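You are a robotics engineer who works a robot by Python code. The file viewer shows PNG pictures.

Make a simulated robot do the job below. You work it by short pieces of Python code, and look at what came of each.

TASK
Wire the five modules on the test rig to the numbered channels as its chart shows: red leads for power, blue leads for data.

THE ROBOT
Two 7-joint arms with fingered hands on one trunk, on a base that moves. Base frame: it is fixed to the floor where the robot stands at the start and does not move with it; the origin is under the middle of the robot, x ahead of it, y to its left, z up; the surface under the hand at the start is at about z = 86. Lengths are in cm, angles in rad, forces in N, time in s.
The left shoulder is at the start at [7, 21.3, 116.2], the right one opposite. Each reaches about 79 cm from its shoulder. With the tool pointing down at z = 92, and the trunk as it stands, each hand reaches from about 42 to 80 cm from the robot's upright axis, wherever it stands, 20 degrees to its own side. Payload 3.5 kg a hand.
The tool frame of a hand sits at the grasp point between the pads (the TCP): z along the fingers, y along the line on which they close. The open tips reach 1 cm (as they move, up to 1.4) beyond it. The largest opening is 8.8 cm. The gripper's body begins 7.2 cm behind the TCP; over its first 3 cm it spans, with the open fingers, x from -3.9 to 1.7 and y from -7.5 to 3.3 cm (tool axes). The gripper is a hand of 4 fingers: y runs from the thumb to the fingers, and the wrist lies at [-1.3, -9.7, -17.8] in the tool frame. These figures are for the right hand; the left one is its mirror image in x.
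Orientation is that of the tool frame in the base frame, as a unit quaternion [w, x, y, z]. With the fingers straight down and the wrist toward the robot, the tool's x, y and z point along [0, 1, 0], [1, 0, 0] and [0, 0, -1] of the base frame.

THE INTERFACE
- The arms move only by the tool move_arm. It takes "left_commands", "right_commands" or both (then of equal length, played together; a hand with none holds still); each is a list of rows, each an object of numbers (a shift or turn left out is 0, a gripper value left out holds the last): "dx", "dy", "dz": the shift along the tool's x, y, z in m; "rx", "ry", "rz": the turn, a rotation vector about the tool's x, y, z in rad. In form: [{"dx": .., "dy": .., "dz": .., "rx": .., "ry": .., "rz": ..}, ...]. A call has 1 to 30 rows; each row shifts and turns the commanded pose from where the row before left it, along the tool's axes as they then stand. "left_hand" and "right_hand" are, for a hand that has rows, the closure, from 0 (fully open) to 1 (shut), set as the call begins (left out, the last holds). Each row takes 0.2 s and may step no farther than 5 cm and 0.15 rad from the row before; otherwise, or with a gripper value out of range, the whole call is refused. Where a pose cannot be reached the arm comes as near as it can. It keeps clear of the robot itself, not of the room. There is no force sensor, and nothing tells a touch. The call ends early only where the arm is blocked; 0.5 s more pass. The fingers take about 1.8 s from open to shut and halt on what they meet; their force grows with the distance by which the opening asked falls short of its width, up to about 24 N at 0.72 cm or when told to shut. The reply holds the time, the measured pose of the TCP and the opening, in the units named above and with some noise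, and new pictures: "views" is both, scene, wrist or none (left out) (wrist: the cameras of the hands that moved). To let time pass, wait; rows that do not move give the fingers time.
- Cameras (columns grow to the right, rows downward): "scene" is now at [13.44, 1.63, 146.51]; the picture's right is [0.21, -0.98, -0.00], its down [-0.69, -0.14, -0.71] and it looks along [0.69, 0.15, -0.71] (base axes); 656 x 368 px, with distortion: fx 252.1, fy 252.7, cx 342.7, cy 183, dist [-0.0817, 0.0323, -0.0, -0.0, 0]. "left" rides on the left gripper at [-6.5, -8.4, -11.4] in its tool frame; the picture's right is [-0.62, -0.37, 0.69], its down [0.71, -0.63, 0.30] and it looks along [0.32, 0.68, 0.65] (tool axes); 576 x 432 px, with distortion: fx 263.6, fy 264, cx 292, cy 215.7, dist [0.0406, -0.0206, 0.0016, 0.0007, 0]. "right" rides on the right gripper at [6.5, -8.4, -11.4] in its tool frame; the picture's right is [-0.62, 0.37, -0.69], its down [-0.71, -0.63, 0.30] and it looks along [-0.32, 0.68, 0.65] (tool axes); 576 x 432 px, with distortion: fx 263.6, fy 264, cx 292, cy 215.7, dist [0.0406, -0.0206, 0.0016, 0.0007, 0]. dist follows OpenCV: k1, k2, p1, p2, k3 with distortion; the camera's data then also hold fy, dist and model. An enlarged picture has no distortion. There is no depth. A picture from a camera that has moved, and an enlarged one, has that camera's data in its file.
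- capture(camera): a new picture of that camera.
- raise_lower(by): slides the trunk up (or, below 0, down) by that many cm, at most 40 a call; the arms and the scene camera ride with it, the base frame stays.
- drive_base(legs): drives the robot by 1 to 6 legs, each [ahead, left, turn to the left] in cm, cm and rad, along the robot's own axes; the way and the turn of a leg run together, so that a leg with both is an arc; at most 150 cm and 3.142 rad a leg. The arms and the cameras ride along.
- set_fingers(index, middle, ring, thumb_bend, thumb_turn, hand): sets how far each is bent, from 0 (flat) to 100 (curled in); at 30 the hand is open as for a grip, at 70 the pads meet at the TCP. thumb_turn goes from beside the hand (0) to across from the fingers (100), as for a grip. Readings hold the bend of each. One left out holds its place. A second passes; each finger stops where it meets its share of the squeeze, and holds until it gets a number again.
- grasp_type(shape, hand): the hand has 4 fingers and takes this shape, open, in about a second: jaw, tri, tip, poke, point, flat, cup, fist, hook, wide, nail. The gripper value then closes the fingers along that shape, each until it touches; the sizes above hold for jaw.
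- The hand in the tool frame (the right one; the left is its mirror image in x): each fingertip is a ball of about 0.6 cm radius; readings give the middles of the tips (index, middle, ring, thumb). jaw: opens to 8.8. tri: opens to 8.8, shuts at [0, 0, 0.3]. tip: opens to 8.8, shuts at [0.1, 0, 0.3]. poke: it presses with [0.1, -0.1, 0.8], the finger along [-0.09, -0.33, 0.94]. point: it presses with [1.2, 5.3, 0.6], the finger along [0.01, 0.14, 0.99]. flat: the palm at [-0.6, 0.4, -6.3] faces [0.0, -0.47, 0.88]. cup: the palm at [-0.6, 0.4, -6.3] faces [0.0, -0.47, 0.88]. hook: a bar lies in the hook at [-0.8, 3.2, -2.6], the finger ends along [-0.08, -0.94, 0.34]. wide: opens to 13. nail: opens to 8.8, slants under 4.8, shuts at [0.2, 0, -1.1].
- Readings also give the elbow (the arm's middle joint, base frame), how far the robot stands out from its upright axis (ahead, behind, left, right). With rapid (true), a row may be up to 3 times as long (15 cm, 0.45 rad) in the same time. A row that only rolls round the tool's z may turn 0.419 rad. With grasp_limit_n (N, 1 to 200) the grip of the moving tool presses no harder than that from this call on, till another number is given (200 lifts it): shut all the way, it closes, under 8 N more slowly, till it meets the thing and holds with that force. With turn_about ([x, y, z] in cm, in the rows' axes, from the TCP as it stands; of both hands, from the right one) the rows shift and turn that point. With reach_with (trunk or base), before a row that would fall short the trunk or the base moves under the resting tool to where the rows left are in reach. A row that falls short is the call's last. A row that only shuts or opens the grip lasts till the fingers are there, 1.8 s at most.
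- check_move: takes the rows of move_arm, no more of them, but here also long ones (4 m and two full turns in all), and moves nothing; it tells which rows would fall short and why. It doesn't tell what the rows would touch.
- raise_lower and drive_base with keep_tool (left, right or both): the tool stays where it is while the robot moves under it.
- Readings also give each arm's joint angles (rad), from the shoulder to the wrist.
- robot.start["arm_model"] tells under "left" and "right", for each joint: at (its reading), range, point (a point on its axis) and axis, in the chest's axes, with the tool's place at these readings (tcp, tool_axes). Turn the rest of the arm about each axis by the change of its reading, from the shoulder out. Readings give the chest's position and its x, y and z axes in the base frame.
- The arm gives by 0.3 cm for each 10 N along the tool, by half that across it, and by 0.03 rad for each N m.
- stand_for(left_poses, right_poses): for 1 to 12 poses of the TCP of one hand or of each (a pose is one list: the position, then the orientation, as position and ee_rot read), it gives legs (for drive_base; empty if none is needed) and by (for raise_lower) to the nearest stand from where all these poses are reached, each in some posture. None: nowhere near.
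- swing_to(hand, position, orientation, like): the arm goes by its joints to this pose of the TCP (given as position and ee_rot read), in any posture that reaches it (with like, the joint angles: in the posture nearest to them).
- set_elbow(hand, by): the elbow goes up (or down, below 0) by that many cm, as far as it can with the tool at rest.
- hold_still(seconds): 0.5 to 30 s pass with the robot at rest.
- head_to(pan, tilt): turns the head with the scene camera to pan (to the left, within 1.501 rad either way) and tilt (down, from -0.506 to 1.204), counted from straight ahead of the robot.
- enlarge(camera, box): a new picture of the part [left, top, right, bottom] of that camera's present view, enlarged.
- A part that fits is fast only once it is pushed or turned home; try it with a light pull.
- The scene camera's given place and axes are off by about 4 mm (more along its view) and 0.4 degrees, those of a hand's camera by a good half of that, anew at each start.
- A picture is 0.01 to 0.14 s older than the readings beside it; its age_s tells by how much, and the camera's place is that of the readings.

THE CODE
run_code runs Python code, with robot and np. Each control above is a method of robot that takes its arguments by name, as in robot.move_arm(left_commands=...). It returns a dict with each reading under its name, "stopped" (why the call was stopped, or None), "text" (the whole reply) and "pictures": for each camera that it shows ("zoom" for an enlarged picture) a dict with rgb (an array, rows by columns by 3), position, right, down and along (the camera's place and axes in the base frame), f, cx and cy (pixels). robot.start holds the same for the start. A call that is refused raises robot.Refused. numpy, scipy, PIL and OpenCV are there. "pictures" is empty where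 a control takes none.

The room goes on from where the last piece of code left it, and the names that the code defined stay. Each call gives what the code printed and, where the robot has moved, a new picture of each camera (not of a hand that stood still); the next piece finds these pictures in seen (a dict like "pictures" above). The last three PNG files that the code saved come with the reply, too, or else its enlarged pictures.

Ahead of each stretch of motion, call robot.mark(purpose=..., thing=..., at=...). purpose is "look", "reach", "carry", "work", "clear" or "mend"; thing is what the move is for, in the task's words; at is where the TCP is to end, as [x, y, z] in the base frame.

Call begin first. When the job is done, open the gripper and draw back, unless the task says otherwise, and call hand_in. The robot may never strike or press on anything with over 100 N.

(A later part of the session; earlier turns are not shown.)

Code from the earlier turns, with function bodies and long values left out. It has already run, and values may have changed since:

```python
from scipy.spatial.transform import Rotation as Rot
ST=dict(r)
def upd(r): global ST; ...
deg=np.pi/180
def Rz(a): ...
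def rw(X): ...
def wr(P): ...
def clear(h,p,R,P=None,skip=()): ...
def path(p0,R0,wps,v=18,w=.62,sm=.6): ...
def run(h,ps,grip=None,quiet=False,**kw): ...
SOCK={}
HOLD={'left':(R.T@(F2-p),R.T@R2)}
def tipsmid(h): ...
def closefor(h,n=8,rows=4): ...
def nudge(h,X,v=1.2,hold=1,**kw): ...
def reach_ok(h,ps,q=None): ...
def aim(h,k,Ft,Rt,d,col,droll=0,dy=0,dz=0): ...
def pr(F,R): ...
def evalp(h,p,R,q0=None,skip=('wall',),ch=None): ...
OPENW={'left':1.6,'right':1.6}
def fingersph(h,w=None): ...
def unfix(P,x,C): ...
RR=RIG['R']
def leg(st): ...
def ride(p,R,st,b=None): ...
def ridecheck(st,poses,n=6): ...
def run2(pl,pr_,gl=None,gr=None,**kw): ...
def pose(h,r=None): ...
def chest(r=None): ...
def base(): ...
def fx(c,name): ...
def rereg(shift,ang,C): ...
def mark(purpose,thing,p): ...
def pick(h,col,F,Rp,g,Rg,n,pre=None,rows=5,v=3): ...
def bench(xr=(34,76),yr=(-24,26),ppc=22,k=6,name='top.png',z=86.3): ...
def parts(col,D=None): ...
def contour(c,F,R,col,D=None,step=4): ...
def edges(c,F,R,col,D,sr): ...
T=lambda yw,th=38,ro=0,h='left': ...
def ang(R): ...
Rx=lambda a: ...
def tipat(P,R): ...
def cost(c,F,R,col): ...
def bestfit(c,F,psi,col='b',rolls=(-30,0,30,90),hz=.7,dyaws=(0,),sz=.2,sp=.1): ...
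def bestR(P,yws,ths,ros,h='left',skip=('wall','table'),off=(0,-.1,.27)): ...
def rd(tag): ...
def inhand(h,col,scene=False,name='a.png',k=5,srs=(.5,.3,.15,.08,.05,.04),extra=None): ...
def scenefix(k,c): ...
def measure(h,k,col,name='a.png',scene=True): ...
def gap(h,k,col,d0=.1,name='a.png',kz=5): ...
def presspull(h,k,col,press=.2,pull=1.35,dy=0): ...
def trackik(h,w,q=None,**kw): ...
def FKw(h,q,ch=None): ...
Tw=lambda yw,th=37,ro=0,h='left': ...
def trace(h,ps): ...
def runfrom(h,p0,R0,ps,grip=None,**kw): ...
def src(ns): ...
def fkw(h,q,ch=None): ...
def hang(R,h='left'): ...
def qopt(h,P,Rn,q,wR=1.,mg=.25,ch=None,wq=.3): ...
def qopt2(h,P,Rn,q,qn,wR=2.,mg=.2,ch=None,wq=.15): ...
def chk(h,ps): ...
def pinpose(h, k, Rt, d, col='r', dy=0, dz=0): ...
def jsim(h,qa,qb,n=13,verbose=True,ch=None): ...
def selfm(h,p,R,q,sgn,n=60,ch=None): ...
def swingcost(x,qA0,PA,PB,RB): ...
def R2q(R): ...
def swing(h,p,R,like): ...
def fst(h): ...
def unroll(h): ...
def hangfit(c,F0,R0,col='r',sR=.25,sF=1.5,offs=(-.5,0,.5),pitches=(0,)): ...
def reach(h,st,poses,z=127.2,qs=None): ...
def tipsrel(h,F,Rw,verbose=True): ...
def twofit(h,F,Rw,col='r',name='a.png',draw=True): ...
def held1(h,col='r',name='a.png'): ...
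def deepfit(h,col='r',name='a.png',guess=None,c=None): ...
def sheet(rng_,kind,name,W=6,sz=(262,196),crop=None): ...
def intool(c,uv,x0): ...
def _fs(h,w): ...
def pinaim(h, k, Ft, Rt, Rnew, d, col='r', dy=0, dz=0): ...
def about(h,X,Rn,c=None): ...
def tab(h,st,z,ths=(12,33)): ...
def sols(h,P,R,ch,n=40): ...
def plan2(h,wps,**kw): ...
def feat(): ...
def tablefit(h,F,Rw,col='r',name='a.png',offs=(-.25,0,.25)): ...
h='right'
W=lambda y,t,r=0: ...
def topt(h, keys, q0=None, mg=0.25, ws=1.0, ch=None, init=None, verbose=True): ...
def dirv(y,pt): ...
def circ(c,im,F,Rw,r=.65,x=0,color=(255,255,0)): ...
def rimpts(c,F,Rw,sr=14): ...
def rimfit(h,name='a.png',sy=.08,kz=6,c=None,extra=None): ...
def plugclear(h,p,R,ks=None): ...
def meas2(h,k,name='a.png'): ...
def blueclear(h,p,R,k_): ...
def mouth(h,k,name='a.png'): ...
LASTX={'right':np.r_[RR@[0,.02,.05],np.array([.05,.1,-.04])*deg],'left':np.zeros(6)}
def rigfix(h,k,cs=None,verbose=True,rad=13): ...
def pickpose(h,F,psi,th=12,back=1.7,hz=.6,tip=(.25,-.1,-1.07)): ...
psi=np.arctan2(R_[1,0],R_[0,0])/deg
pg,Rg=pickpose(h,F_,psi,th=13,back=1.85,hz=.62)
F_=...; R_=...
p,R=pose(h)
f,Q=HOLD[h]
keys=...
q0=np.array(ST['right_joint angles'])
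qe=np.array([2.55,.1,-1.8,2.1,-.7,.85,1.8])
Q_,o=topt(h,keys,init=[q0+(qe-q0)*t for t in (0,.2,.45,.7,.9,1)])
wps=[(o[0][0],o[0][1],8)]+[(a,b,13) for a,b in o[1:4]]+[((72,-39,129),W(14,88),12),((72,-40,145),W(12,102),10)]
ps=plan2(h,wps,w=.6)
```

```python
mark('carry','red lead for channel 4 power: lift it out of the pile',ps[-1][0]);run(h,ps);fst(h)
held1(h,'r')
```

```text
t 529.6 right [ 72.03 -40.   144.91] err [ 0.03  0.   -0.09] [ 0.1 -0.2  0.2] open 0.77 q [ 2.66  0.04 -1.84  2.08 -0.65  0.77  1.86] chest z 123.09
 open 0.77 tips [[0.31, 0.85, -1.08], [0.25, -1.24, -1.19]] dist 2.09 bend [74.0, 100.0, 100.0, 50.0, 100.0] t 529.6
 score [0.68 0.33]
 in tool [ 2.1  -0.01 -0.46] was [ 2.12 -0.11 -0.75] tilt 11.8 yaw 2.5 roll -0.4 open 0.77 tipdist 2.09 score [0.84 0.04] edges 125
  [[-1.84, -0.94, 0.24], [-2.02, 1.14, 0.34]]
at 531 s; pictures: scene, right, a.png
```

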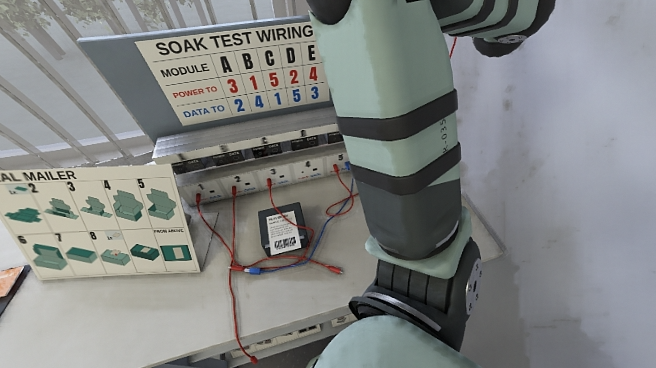

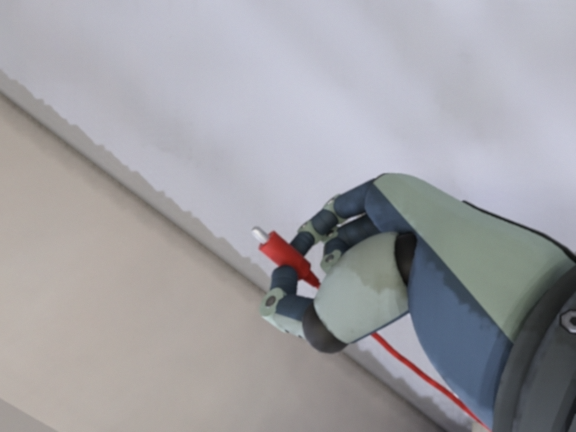

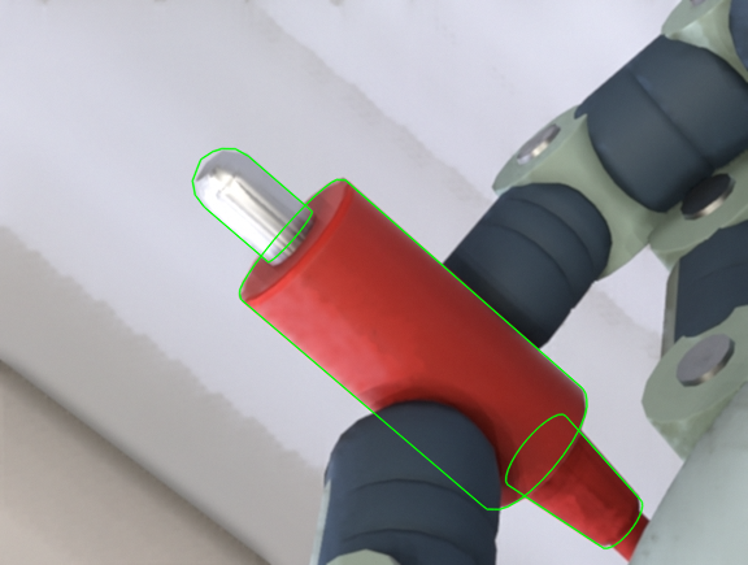

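```python
rimfit(h,name=None);k='4P'
wps=[((82,-34,145),W(14,100),10),((83,-33,139),W(14,94),10),((77,-24,124),W(6,72,-8),13),((74,-14,108),W(6,52,-8),13),(rw(SOCK[k]+[-7,0,5]),T(0,38,0,h),12)]
ps=plan2(h,wps,w=.6);trace(h,ps)
if plan2.ok:
    mark('carry','red lead to channel 4 power',ps[-1][0]);run(h,ps);fst(h)
    held1(h,'r');rimfit(h);cs=bench((40,98),(-60,-8),ppc=18,name='top.png')
```

```text
rimfit [ 2.11 -0.04 -0.49] tilt 10.8 yaw 1.8 rim 19 edges 141 [[-1.85, -0.94, 0.24], [-2.0, 1.14, 0.34]]
sim rows 34 err 0.01 margin 0.11 q [ 2.06  0.04  0.06  1.84  0.97 -0.14  2.3 ] elbow [ 48.   1. 135.] {'rig': (4.1, 40, 24), 'board': (16.6, 49, 33), 'table': (9.6, 46, 33), 'wall': (12.5, 42, 0), 'box': (5.1, 48, 33)}
check: every row is in reach
0.36/0 0.41/0 0.44/1 0.44/1 0.43/1 0.43/1 0.44/1 0.44/1 0.45/1 0.45/1 0.43/1 0.39/1 0.34/1 0.29/1 0.24/1 0.20/1 0.16/1 0.12/1 0.11/1 0.11/1 0.14/1 0.17/1 0.20/1 0.23/1 0.26/1 0.29/1 0.32/1 0.34/1 0.37/1 0.39/1 0.40/1 0.42/1 0.43/1 0.44/1
t 539.9 right [69.84 -3.55 96.2 ] err [0.12 0.22 0.11] [0.  0.2 0.1] open 0.85 q [ 2.07 -0.17 -0.16  1.88  0.68 -0.22  2.42] chest z 123.14
 open 0.85 tips [[0.38, 0.9, -0.95], [0.24, -1.13, -1.24]] dist 2.06 bend [74.0, 100.0, 100.0, 50.0, 100.0] t 539.9
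 score [0.58 0.43]
 in tool [ 2.18  0.02 -0.96] was [ 2.11 -0.04 -0.49] tilt 1.5 yaw -1.0 roll -0.1 open 0.85 tipdist 2.06 score [0.81 0.04] edges 116
  [[-1.82, -0.85, -0.05], [-1.93, 1.19, 0.23]]
 rimfit [ 2.14 -0.03 -1.06] tilt -2.0 yaw -3.4 rim 19 edges 122 [[-1.82, -0.82, -0.05], [-1.83, 1.21, 0.25]]
at 550 s; pictures: scene, right, a.png, top.png
```

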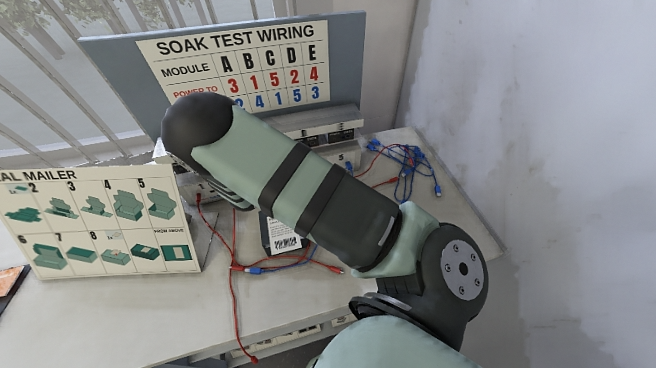

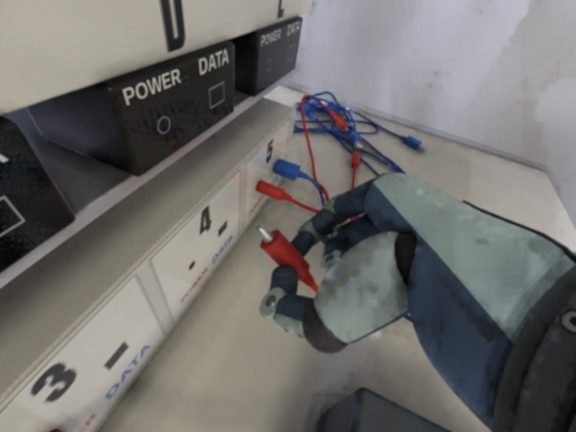

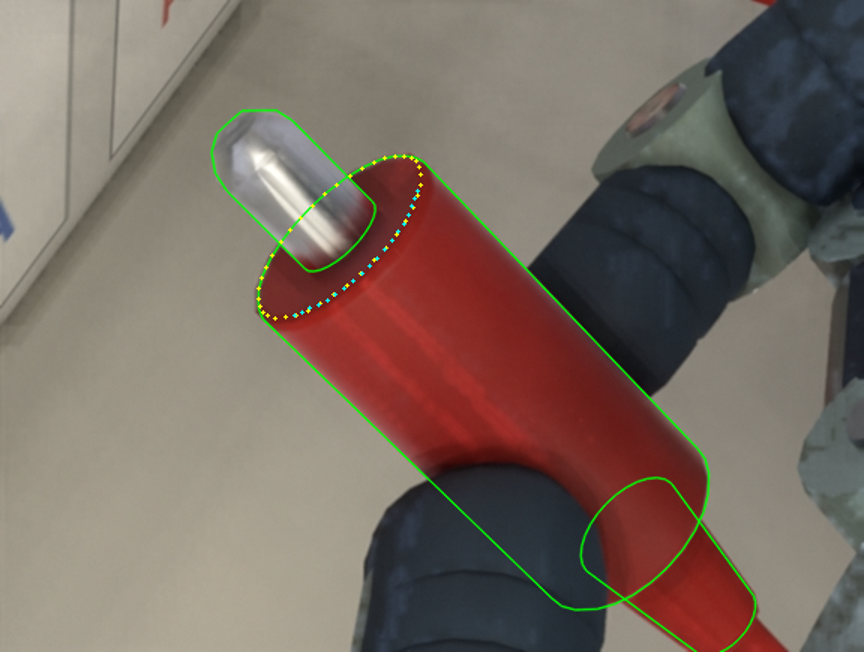

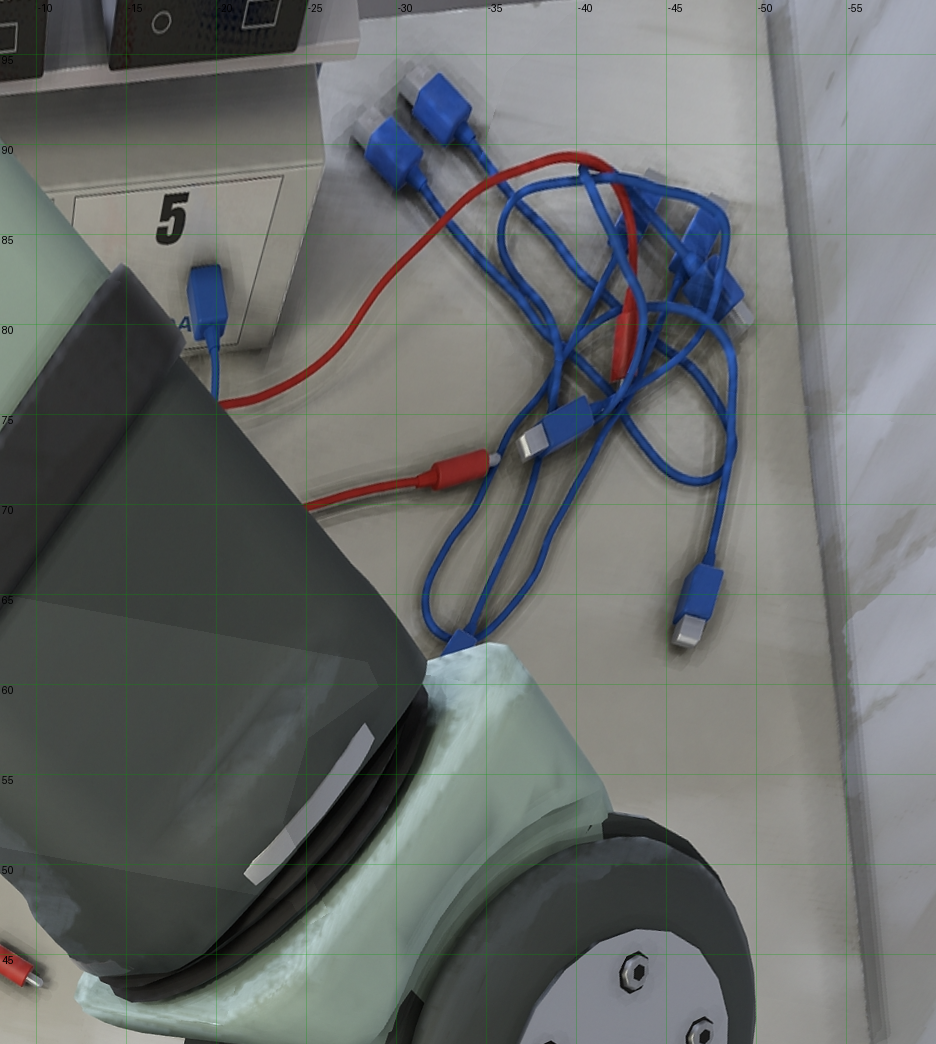

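```python
Rt=T(-1,37,0,h);pp,_=pinpose(h,k,Rt,-.2);print(clear(h,pp,Rt,None,('wall','board')),plugclear(h,pp,Rt),wr(pp+Rt@[6.5,-8.4,-11.4]))
pre,_=pinpose(h,k,Rt,1.0)
ps=plan2(h,[(pre+RR@[-1.5,0,.8],Rt,7),(pre,Rt,3.5)],skip=('wall',))
if plan2.ok:
    mark('carry','red lead to channel 4 power',pre);run(h,ps+[ps[-1]])
    held1(h,'r');Ft,Rm=meas2(h,k)
```

```text
{'rig': (0.8, 36), 'table': (2.1, 46), 'box': (0.9, 17)} {} [-3.211 -0.513 15.442]
sim rows 11 err 0.00 margin 0.28 q [ 1.78  0.11  0.05  1.48  0.97 -0.13  2.19] elbow [ 51.   2. 127.] {'rig': (2.0, 36, 10), 'board': (13.2, 49, 10), 'table': (2.1, 46, 9), 'box': (0.2, 19, 9)}
check: every row is in reach
t 552.7 right [73.86 -3.4  88.55] err [ 0.05 -0.01  0.03] [ 0.1 -0.1  0.1] open 0.8 q [ 1.79 -0.08 -0.22  1.55  0.67 -0.25  2.37] chest z 123.14
 score [0.82 0.11]
 in tool [ 2.22 -0.08 -1.13] was [ 2.14 -0.03 -1.06] tilt 1.1 yaw -1.5 roll -0.1 open 0.8 tipdist 2.00 score [0.8  0.04] edges 112
  [[-1.98, -0.79, -0.07], [-1.96, 1.21, 0.03]]
 rigfix n 13 shift(rig) [-0.088  0.075 -0.082] rot [-0.002  0.079  0.012] resid [0.04 0.03 0.03 0.   0.   0.   0.01 0.02 0.01 0.01 0.01 0.01 0.  ]
 rimfit [ 2.21 -0.08 -1.14] tilt -1.1 yaw -3.5 rim 19 edges 107 [[-2.0, -0.73, -0.0], [-1.9, 1.27, 0.1]]
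 front [-1.86  0.09 -0.39] ball [-1.31  0.12  0.04] yaw 3.3 pitch 37.9 roll -2.5
at 553 s; pictures: scene, right, a.png
```

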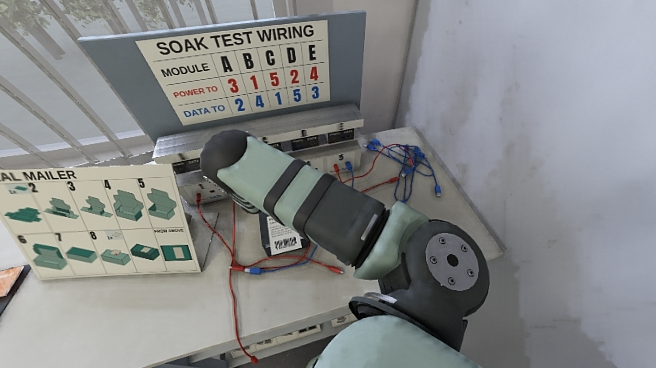

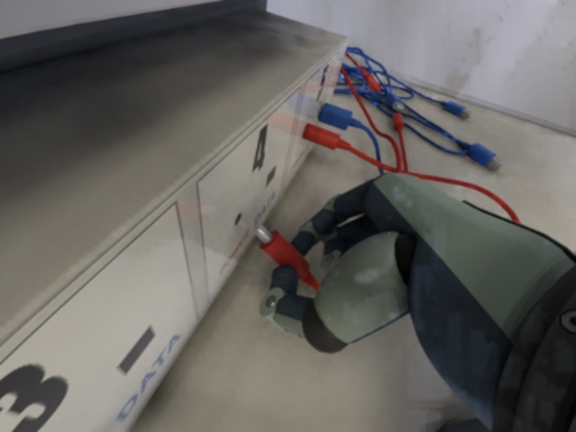

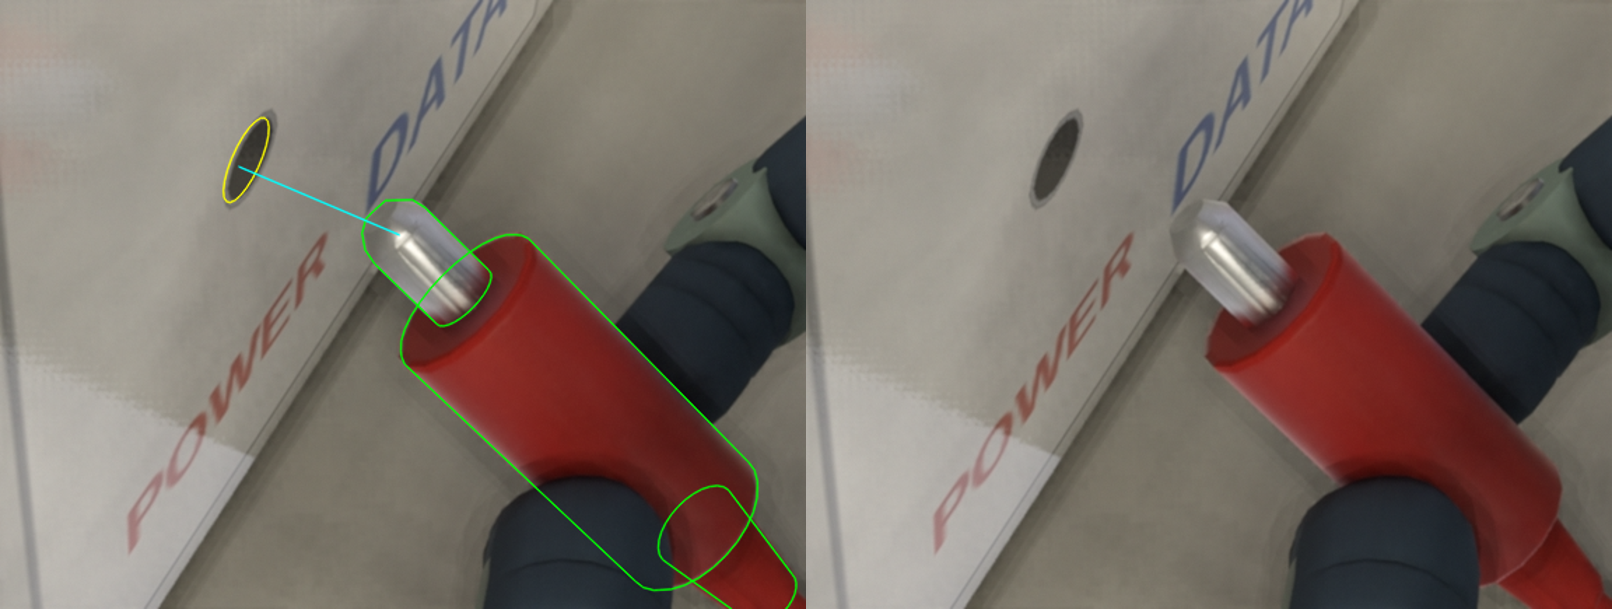

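```python
p,R=pose(h);pp=pinaim(h,k,Ft,Rm,R,-.33,dy=-.02,dz=0);print((pp-p)@RR)
mid=pp-RR[:,0]*.7
mark('work','red plug into channel 4 power',pp)
run(h,path(p,R,[(mid,R,2),(pp,R,1.2)],sm=.3)+[(pp,R)])
Ft,Rm=meas2(h,k);fst(h)
```

```text
[ 1.37  -0.138 -0.042]
t 554.4 right [75.26 -3.5  88.44] err [ 0.02 -0.1  -0.07] [0. 0. 0.] open 0.72 q [ 1.77 -0.06 -0.24  1.5   0.66 -0.27  2.34] chest z 123.14
 rigfix n 7 shift(rig) [-0.103 -0.058 -0.136] rot [0.106 0.264 0.151] resid [0.2  0.01 0.01 0.01 0.02 0.01 0.  ]
 rimfit [ 2.2  -0.21 -1.26] tilt -2.7 yaw -2.9 rim 19 edges 108 [[-1.96, -1.11, -0.12], [-1.91, 1.13, 0.04]]
 front [-0.58 -0.13 -0.49] ball [-0.04 -0.11 -0.05] yaw 2.6 pitch 39.3 roll -1.9
 open 0.72 tips [[0.3, 1.0, -1.04], [0.23, -1.24, -1.2]] dist 2.25 bend [74.0, 100.0, 100.0, 50.0, 100.0] t 554.4
at 554 s; pictures: scene, right, a.png
```

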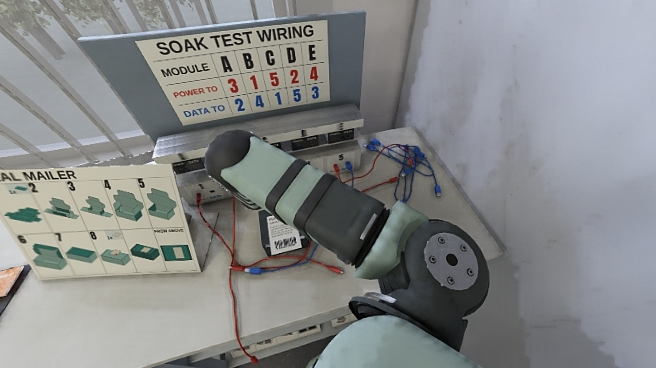

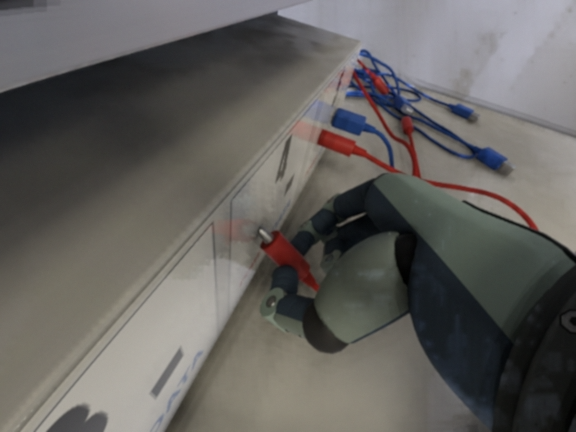

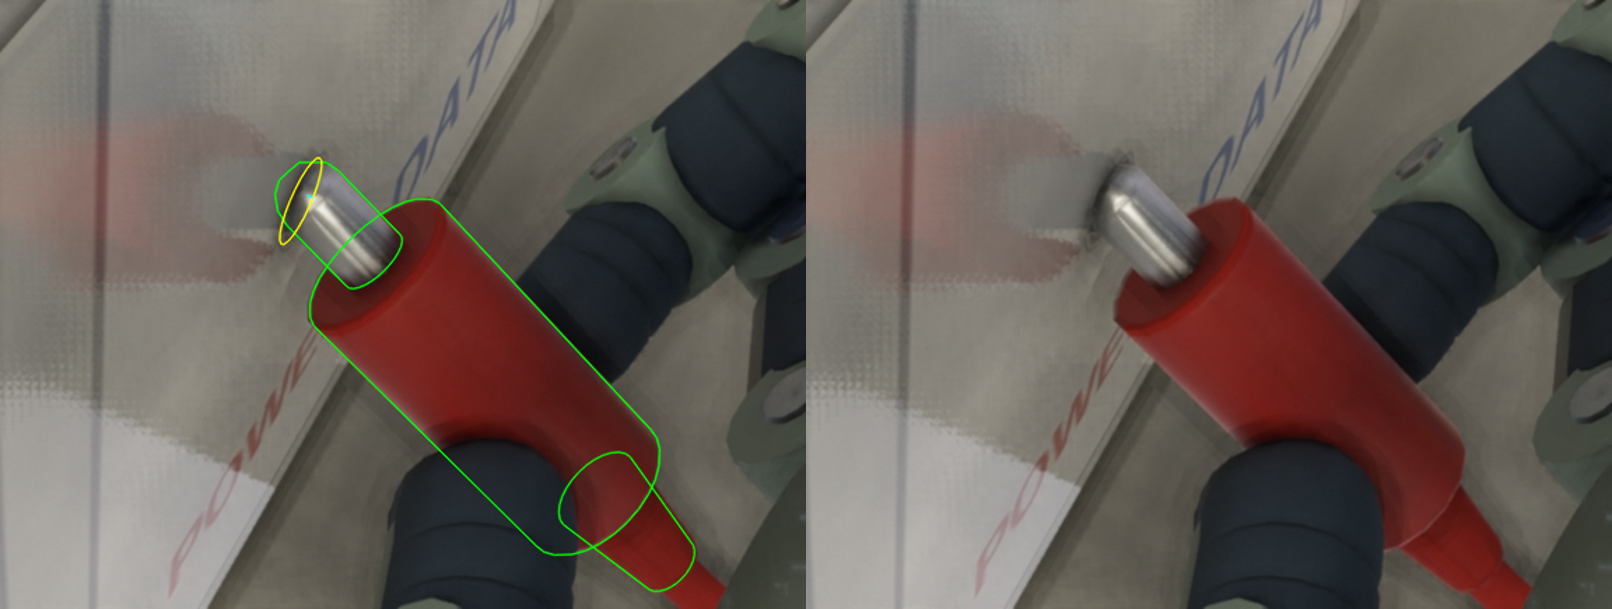

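```python
p,R=pose(h);a=p+RR@[0,.03,.35];b=p+RR@[-.15,.08,.95]
run(h,path(p,R,[(a,R,1.),(b,R,1.2)],sm=.2)+[(b,R)])
Ft,Rm=mouth(h,k);fst(h)
```

```text
t 556.0 right [74.92 -3.48 89.47] err [-0.18 -0.04  0.08] [0.1 0.  0.1] open 0.71 q [ 1.8  -0.07 -0.23  1.53  0.66 -0.27  2.34] chest z 123.14
 gap 0.75 yaw 1.2 pitch 19.7 roll 1.0 edges 100 tips mid(rig) [-2.24 -0.15 -0.5 ] tips vs plug [[-1.48, -1.17, 0.17], [-1.51, 1.07, 0.3]] open 0.71 camX -3.15
 open 0.71 tips [[0.3, 1.0, -1.04], [0.23, -1.24, -1.2]] dist 2.25 bend [74.0, 100.0, 100.0, 50.0, 100.0] t 556.0
at 556 s; pictures: scene, right, a.png
```

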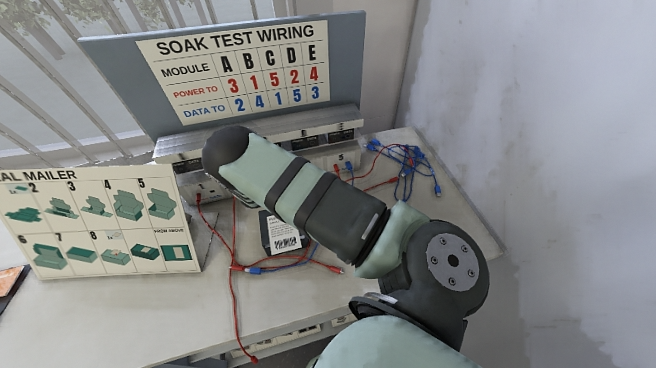

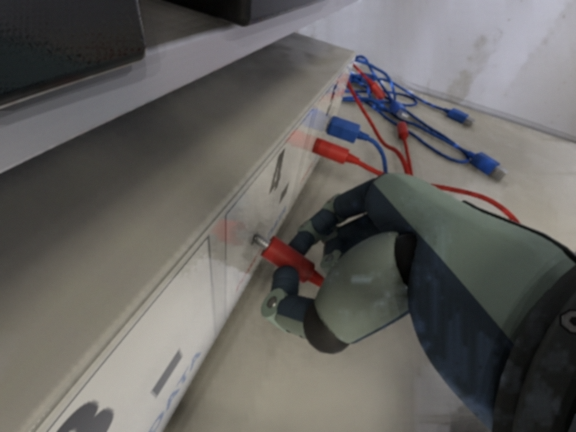

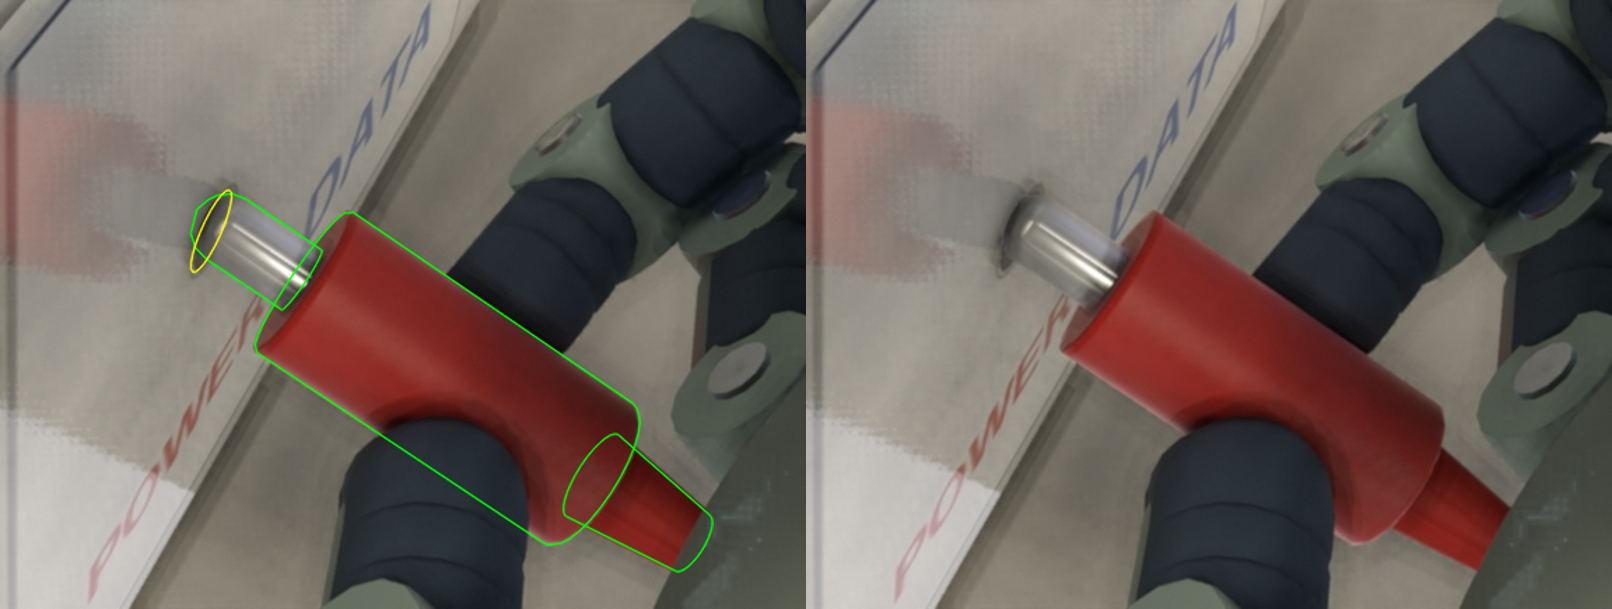

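```python
p,R=pose(h);a=p+RR@[.1,.03,.4];b=p+RR@[.3,.05,.75]
run(h,path(p,R,[(a,R,1.),(b,R,1.2)],sm=.2)+[(b,R)])
Ft,Rm=mouth(h,k);fst(h)
```

```text
t 557.5 right [75.22 -3.34 90.23] err [0.01 0.06 0.01] [-0.3 -0.1 -0.1] open 0.67 q [ 1.82 -0.07 -0.23  1.53  0.66 -0.28  2.32] chest z 123.14
 gap 0.65 yaw 0.7 pitch -1.3 roll 0.4 edges 104 tips mid(rig) [-1.97  0.14  0.26] tips vs plug [[-1.29, -0.83, 0.19], [-1.35, 1.19, 0.27]] open 0.67 camX -2.79
 open 0.67 tips [[0.29, 0.77, -1.06], [0.23, -1.24, -1.2]] dist 2.02 bend [74.0, 100.0, 100.0, 50.0, 100.0] t 557.5
at 558 s; pictures: scene, right, a.png
```

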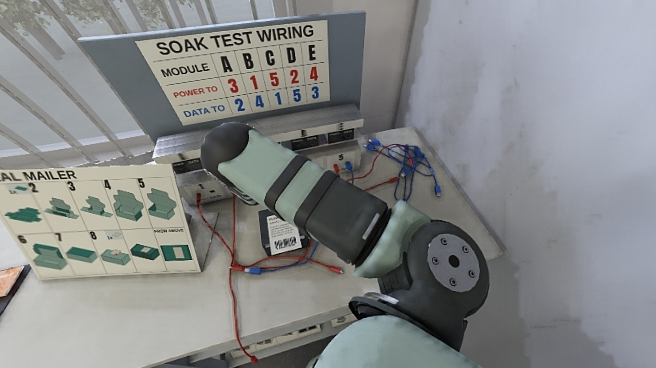

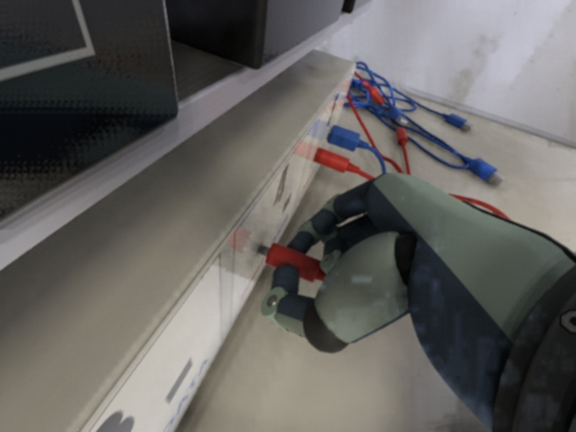

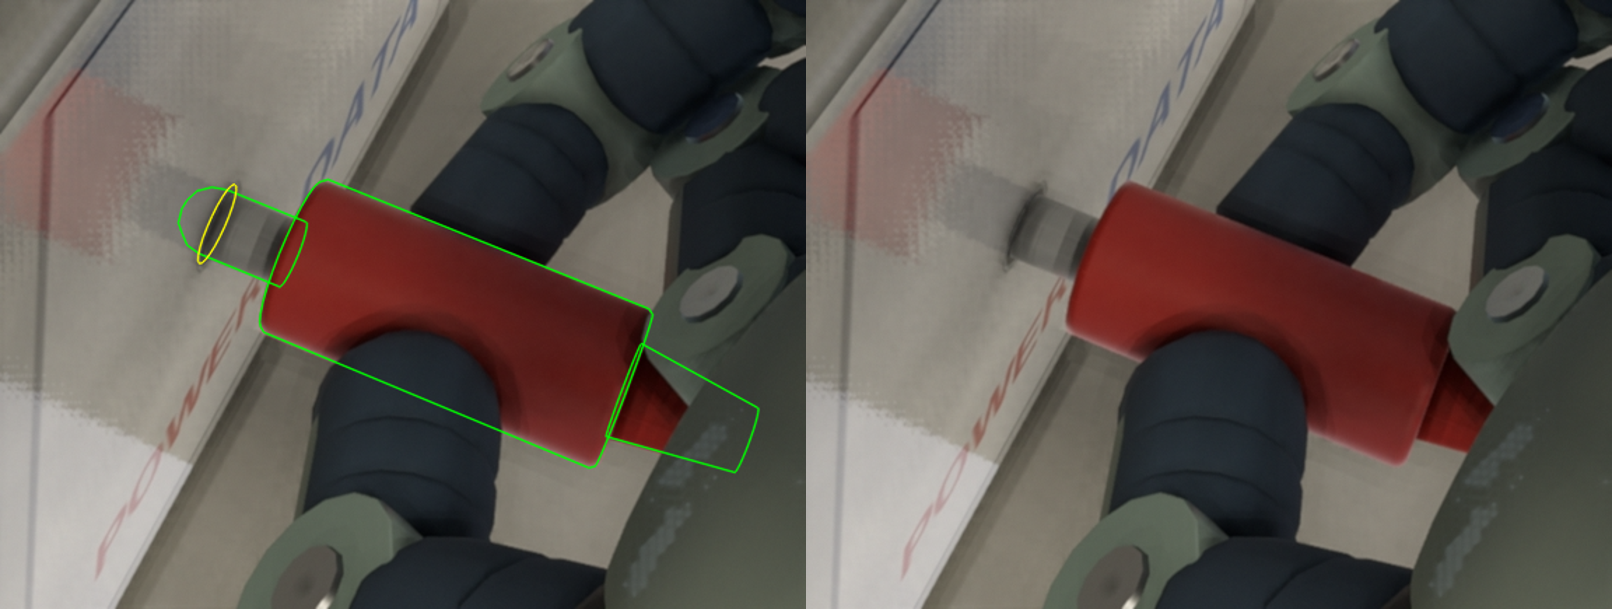

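```python
nudge(h,[.2,0,0],v=.8);Ft,Rm=mouth(h,k)
p,R=pose(h)
for th in (37,34):
    Rn=T(-1,th,0,h);q=about(h,np.array([-4.0,-.1,-.3])-(wr(tipsmid(h))-SOCK[k]),Rn);print(th,clear(h,q,Rn,None,('wall','board')),clear(h,q+RR@[1,0,.2],Rn,None,('wall','board')))
```

```text
t 558.4 right [75.4  -3.46 90.12] err [-0.02 -0.14 -0.11] [0. 0. 0.] open 0.67 q [ 1.82 -0.07 -0.24  1.52  0.66 -0.28  2.32] chest z 123.09
 gap 0.61 yaw 1.1 pitch -1.1 roll -0.1 edges 100 tips mid(rig) [-1.69  0.02 -0.  ] tips vs plug [[-1.05, -0.95, -0.05], [-1.1, 1.06, 0.03]] open 0.67 camX -2.61
37 {'rig': (2.7, 36), 'table': (3.3, 46), 'box': (1.2, 19)} {'rig': (1.7, 36), 'table': (3.5, 46), 'box': (1.7, 19)}
34 {'rig': (2.0, 36), 'table': (3.5, 46), 'box': (1.7, 19)} {'rig': (1.0, 36), 'table': (3.7, 46), 'box': (2.2, 19)}
at 558 s; pictures: scene, a.png
```

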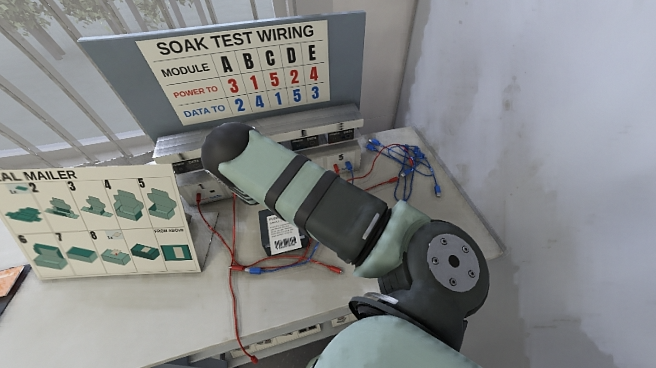

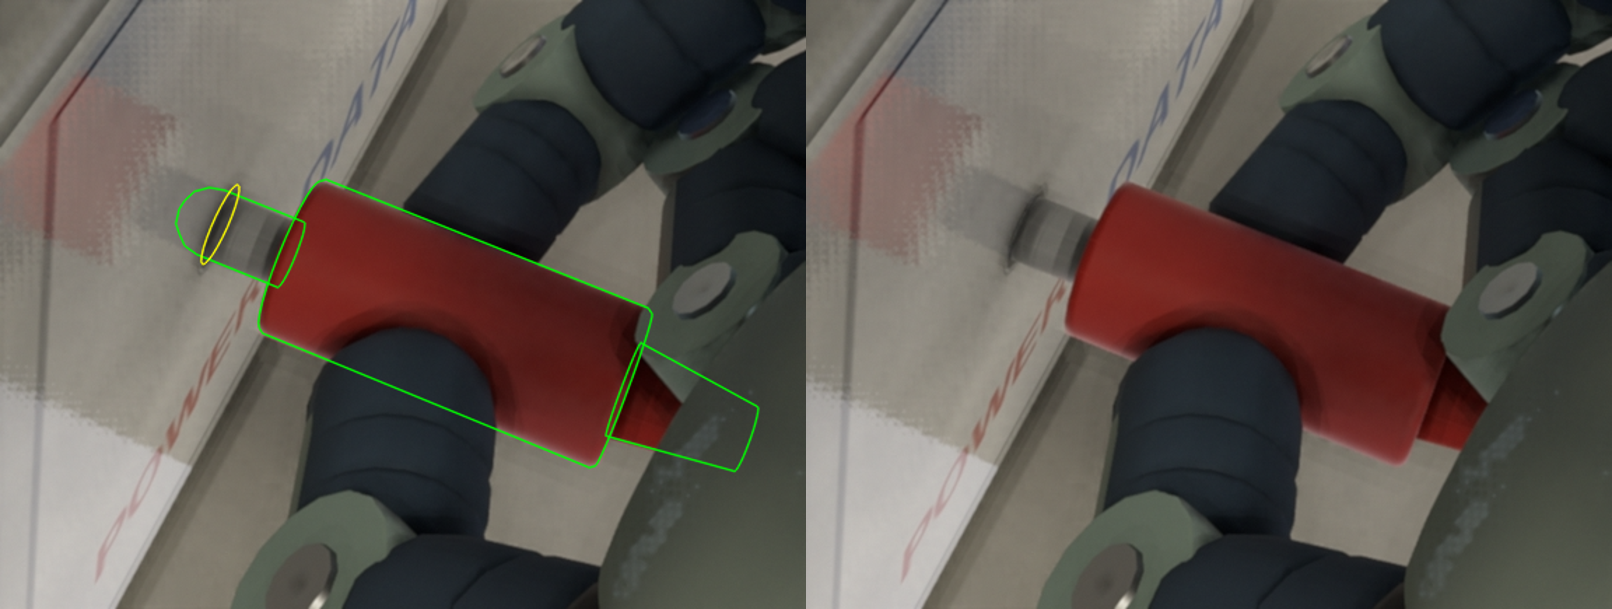

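```python
p,R=pose(h);m=wr(tipsmid(h))-SOCK[k]+LASTX[h][:3]@RR;tgt=np.array([-4.15,0,-.3]);q=p+RR@(tgt-m)
mark('work','red plug in channel 4 power: push it home from behind',q)
run(h,[(p,R)]*2+path(p,R,[(q,R)],v=3,sm=.3)+[(q,R)],grip=.785);fst(h)
Ft,Rm=mouth(h,k)
```

```text
t 561.1 right [73.16 -3.57 89.76] err [ 0.2   0.16 -0.06] [0.1 0.2 0. ] open 1.96 q [ 1.84 -0.09 -0.2   1.62  0.68 -0.24  2.38] chest z 123.18
 open 1.96 tips [[0.18, 1.6, -1.06], [0.26, -1.73, -1.1]] dist 3.33 bend [71.0, 93.0, 95.0, 50.0, 100.0] t 561.1
 gap 0.64 yaw 3.7 pitch 8.5 roll -0.3 edges 160 tips mid(rig) [-4.13 -0.01 -0.17] tips vs plug [[-3.62, -1.39, 0.43], [-3.29, 1.93, 0.51]] open 1.96 camX -4.94
at 561 s; pictures: scene, right, a.png
```

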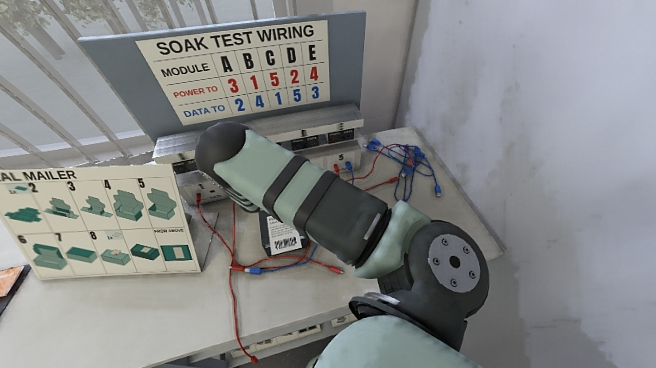

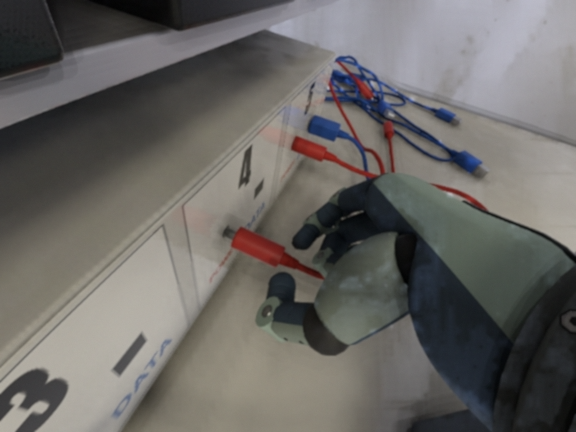

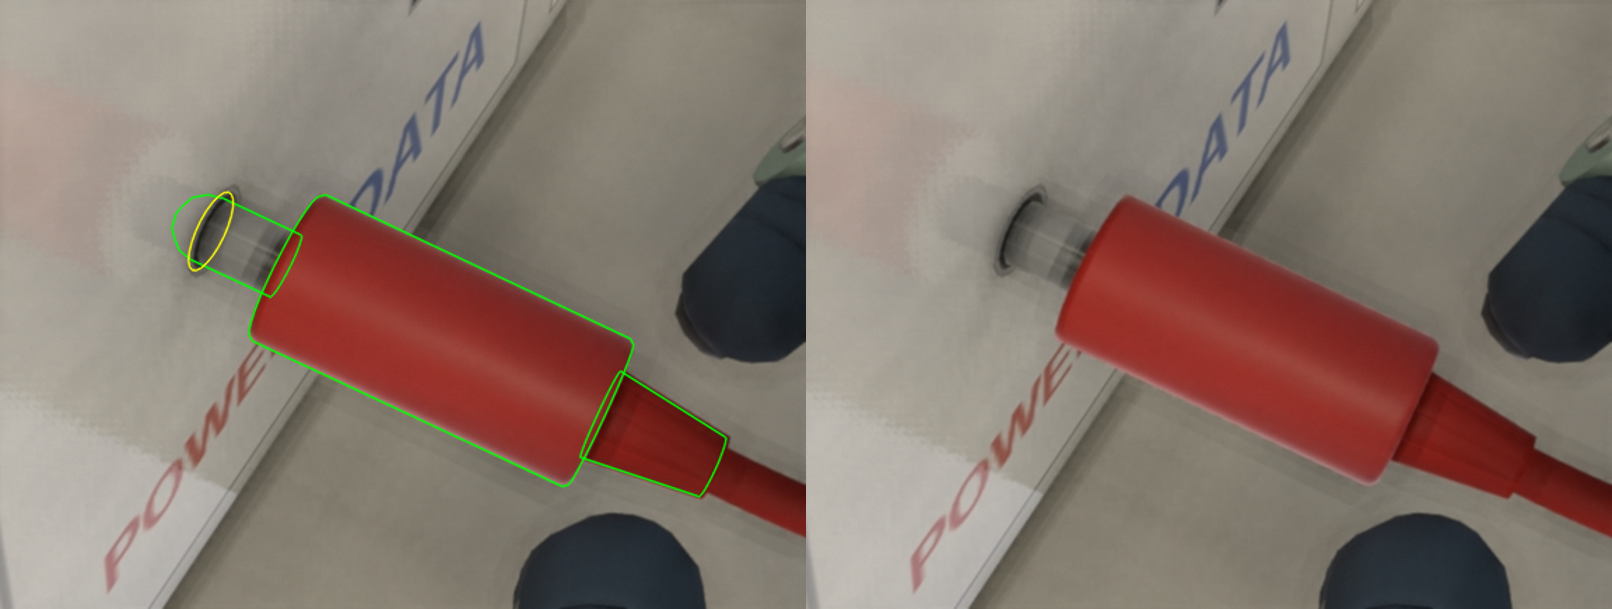

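```python
nudge(h,[0,-.08,-.42],hold=0)
r=upd(robot.move_arm(right_commands=[{}]*4,right_hand=.95,grasp_limit_n=10));fst(h)
Ft,Rm=mouth(h,k)
```

```text
t 562.0 right [73.29 -3.68 89.45] err [ 0.12 -0.03  0.11] [0. 0. 0.] open 1.96 q [ 1.83 -0.09 -0.2   1.61  0.68 -0.24  2.38] chest z 123.18
 open 0.49 tips [[0.23, 0.91, -0.96], [0.2, -0.88, -1.08]] dist 1.79 bend [74.0, 93.0, 95.0, 50.0, 100.0] t 564.5
 gap 0.64 yaw 4.7 pitch 9.8 roll 0.0 edges 140 tips mid(rig) [-3.89 -0.32 -0.57] tips vs plug [[-3.34, -0.9, 0.09], [-3.24, 0.89, 0.18]] open 0.49 camX -4.95
at 564 s; pictures: scene, right, a.png
```

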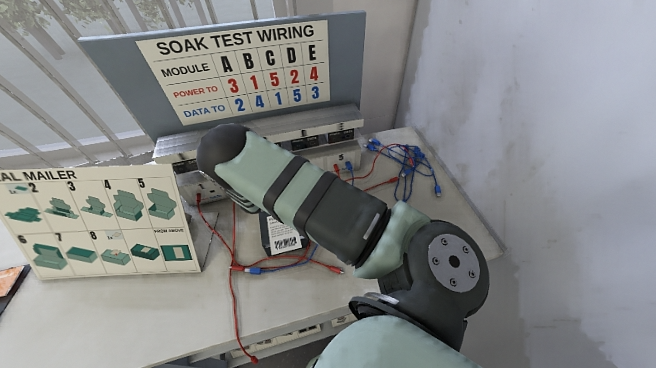

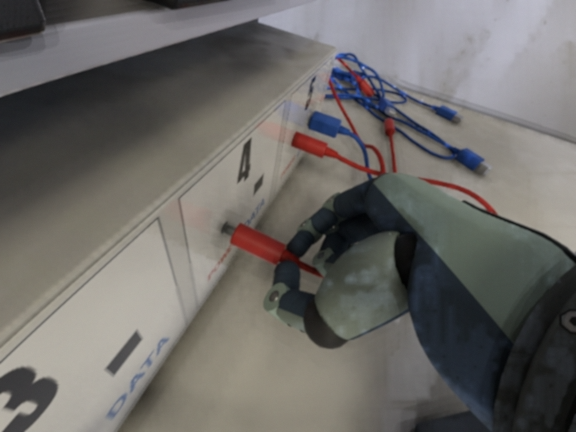

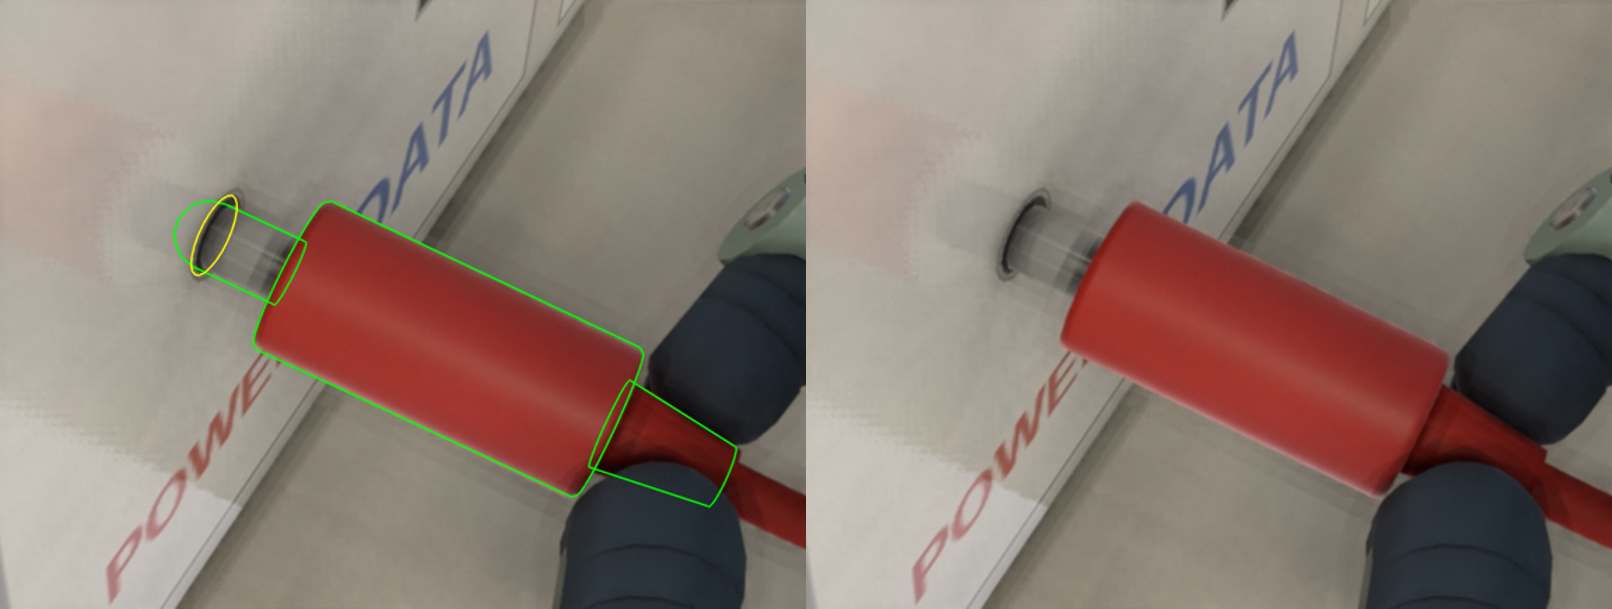

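```python
nudge(h,[.1,.3,.62],v=1.)
Ft,Rm=mouth(h,k);fst(h)
```

```text
t 565.8 right [73.16 -3.3  90.21] err [-0.17  0.09  0.15] [ 0.1 -0.1 -0.1] open 0.65 q [ 1.85 -0.09 -0.2   1.61  0.69 -0.25  2.37] chest z 123.18
 gap 0.62 yaw 2.2 pitch 2.0 roll -0.0 edges 134 tips mid(rig) [-4.    0.06  0.12] tips vs plug [[-3.35, -0.68, 0.19], [-3.38, 1.14, 0.38]] open 0.65 camX -4.88
 open 0.65 tips [[0.23, 0.91, -0.96], [0.23, -0.9, -1.19]] dist 1.82 bend [74.0, 93.0, 95.0, 50.0, 100.0] t 565.8
at 566 s; pictures: scene, right, a.png
```

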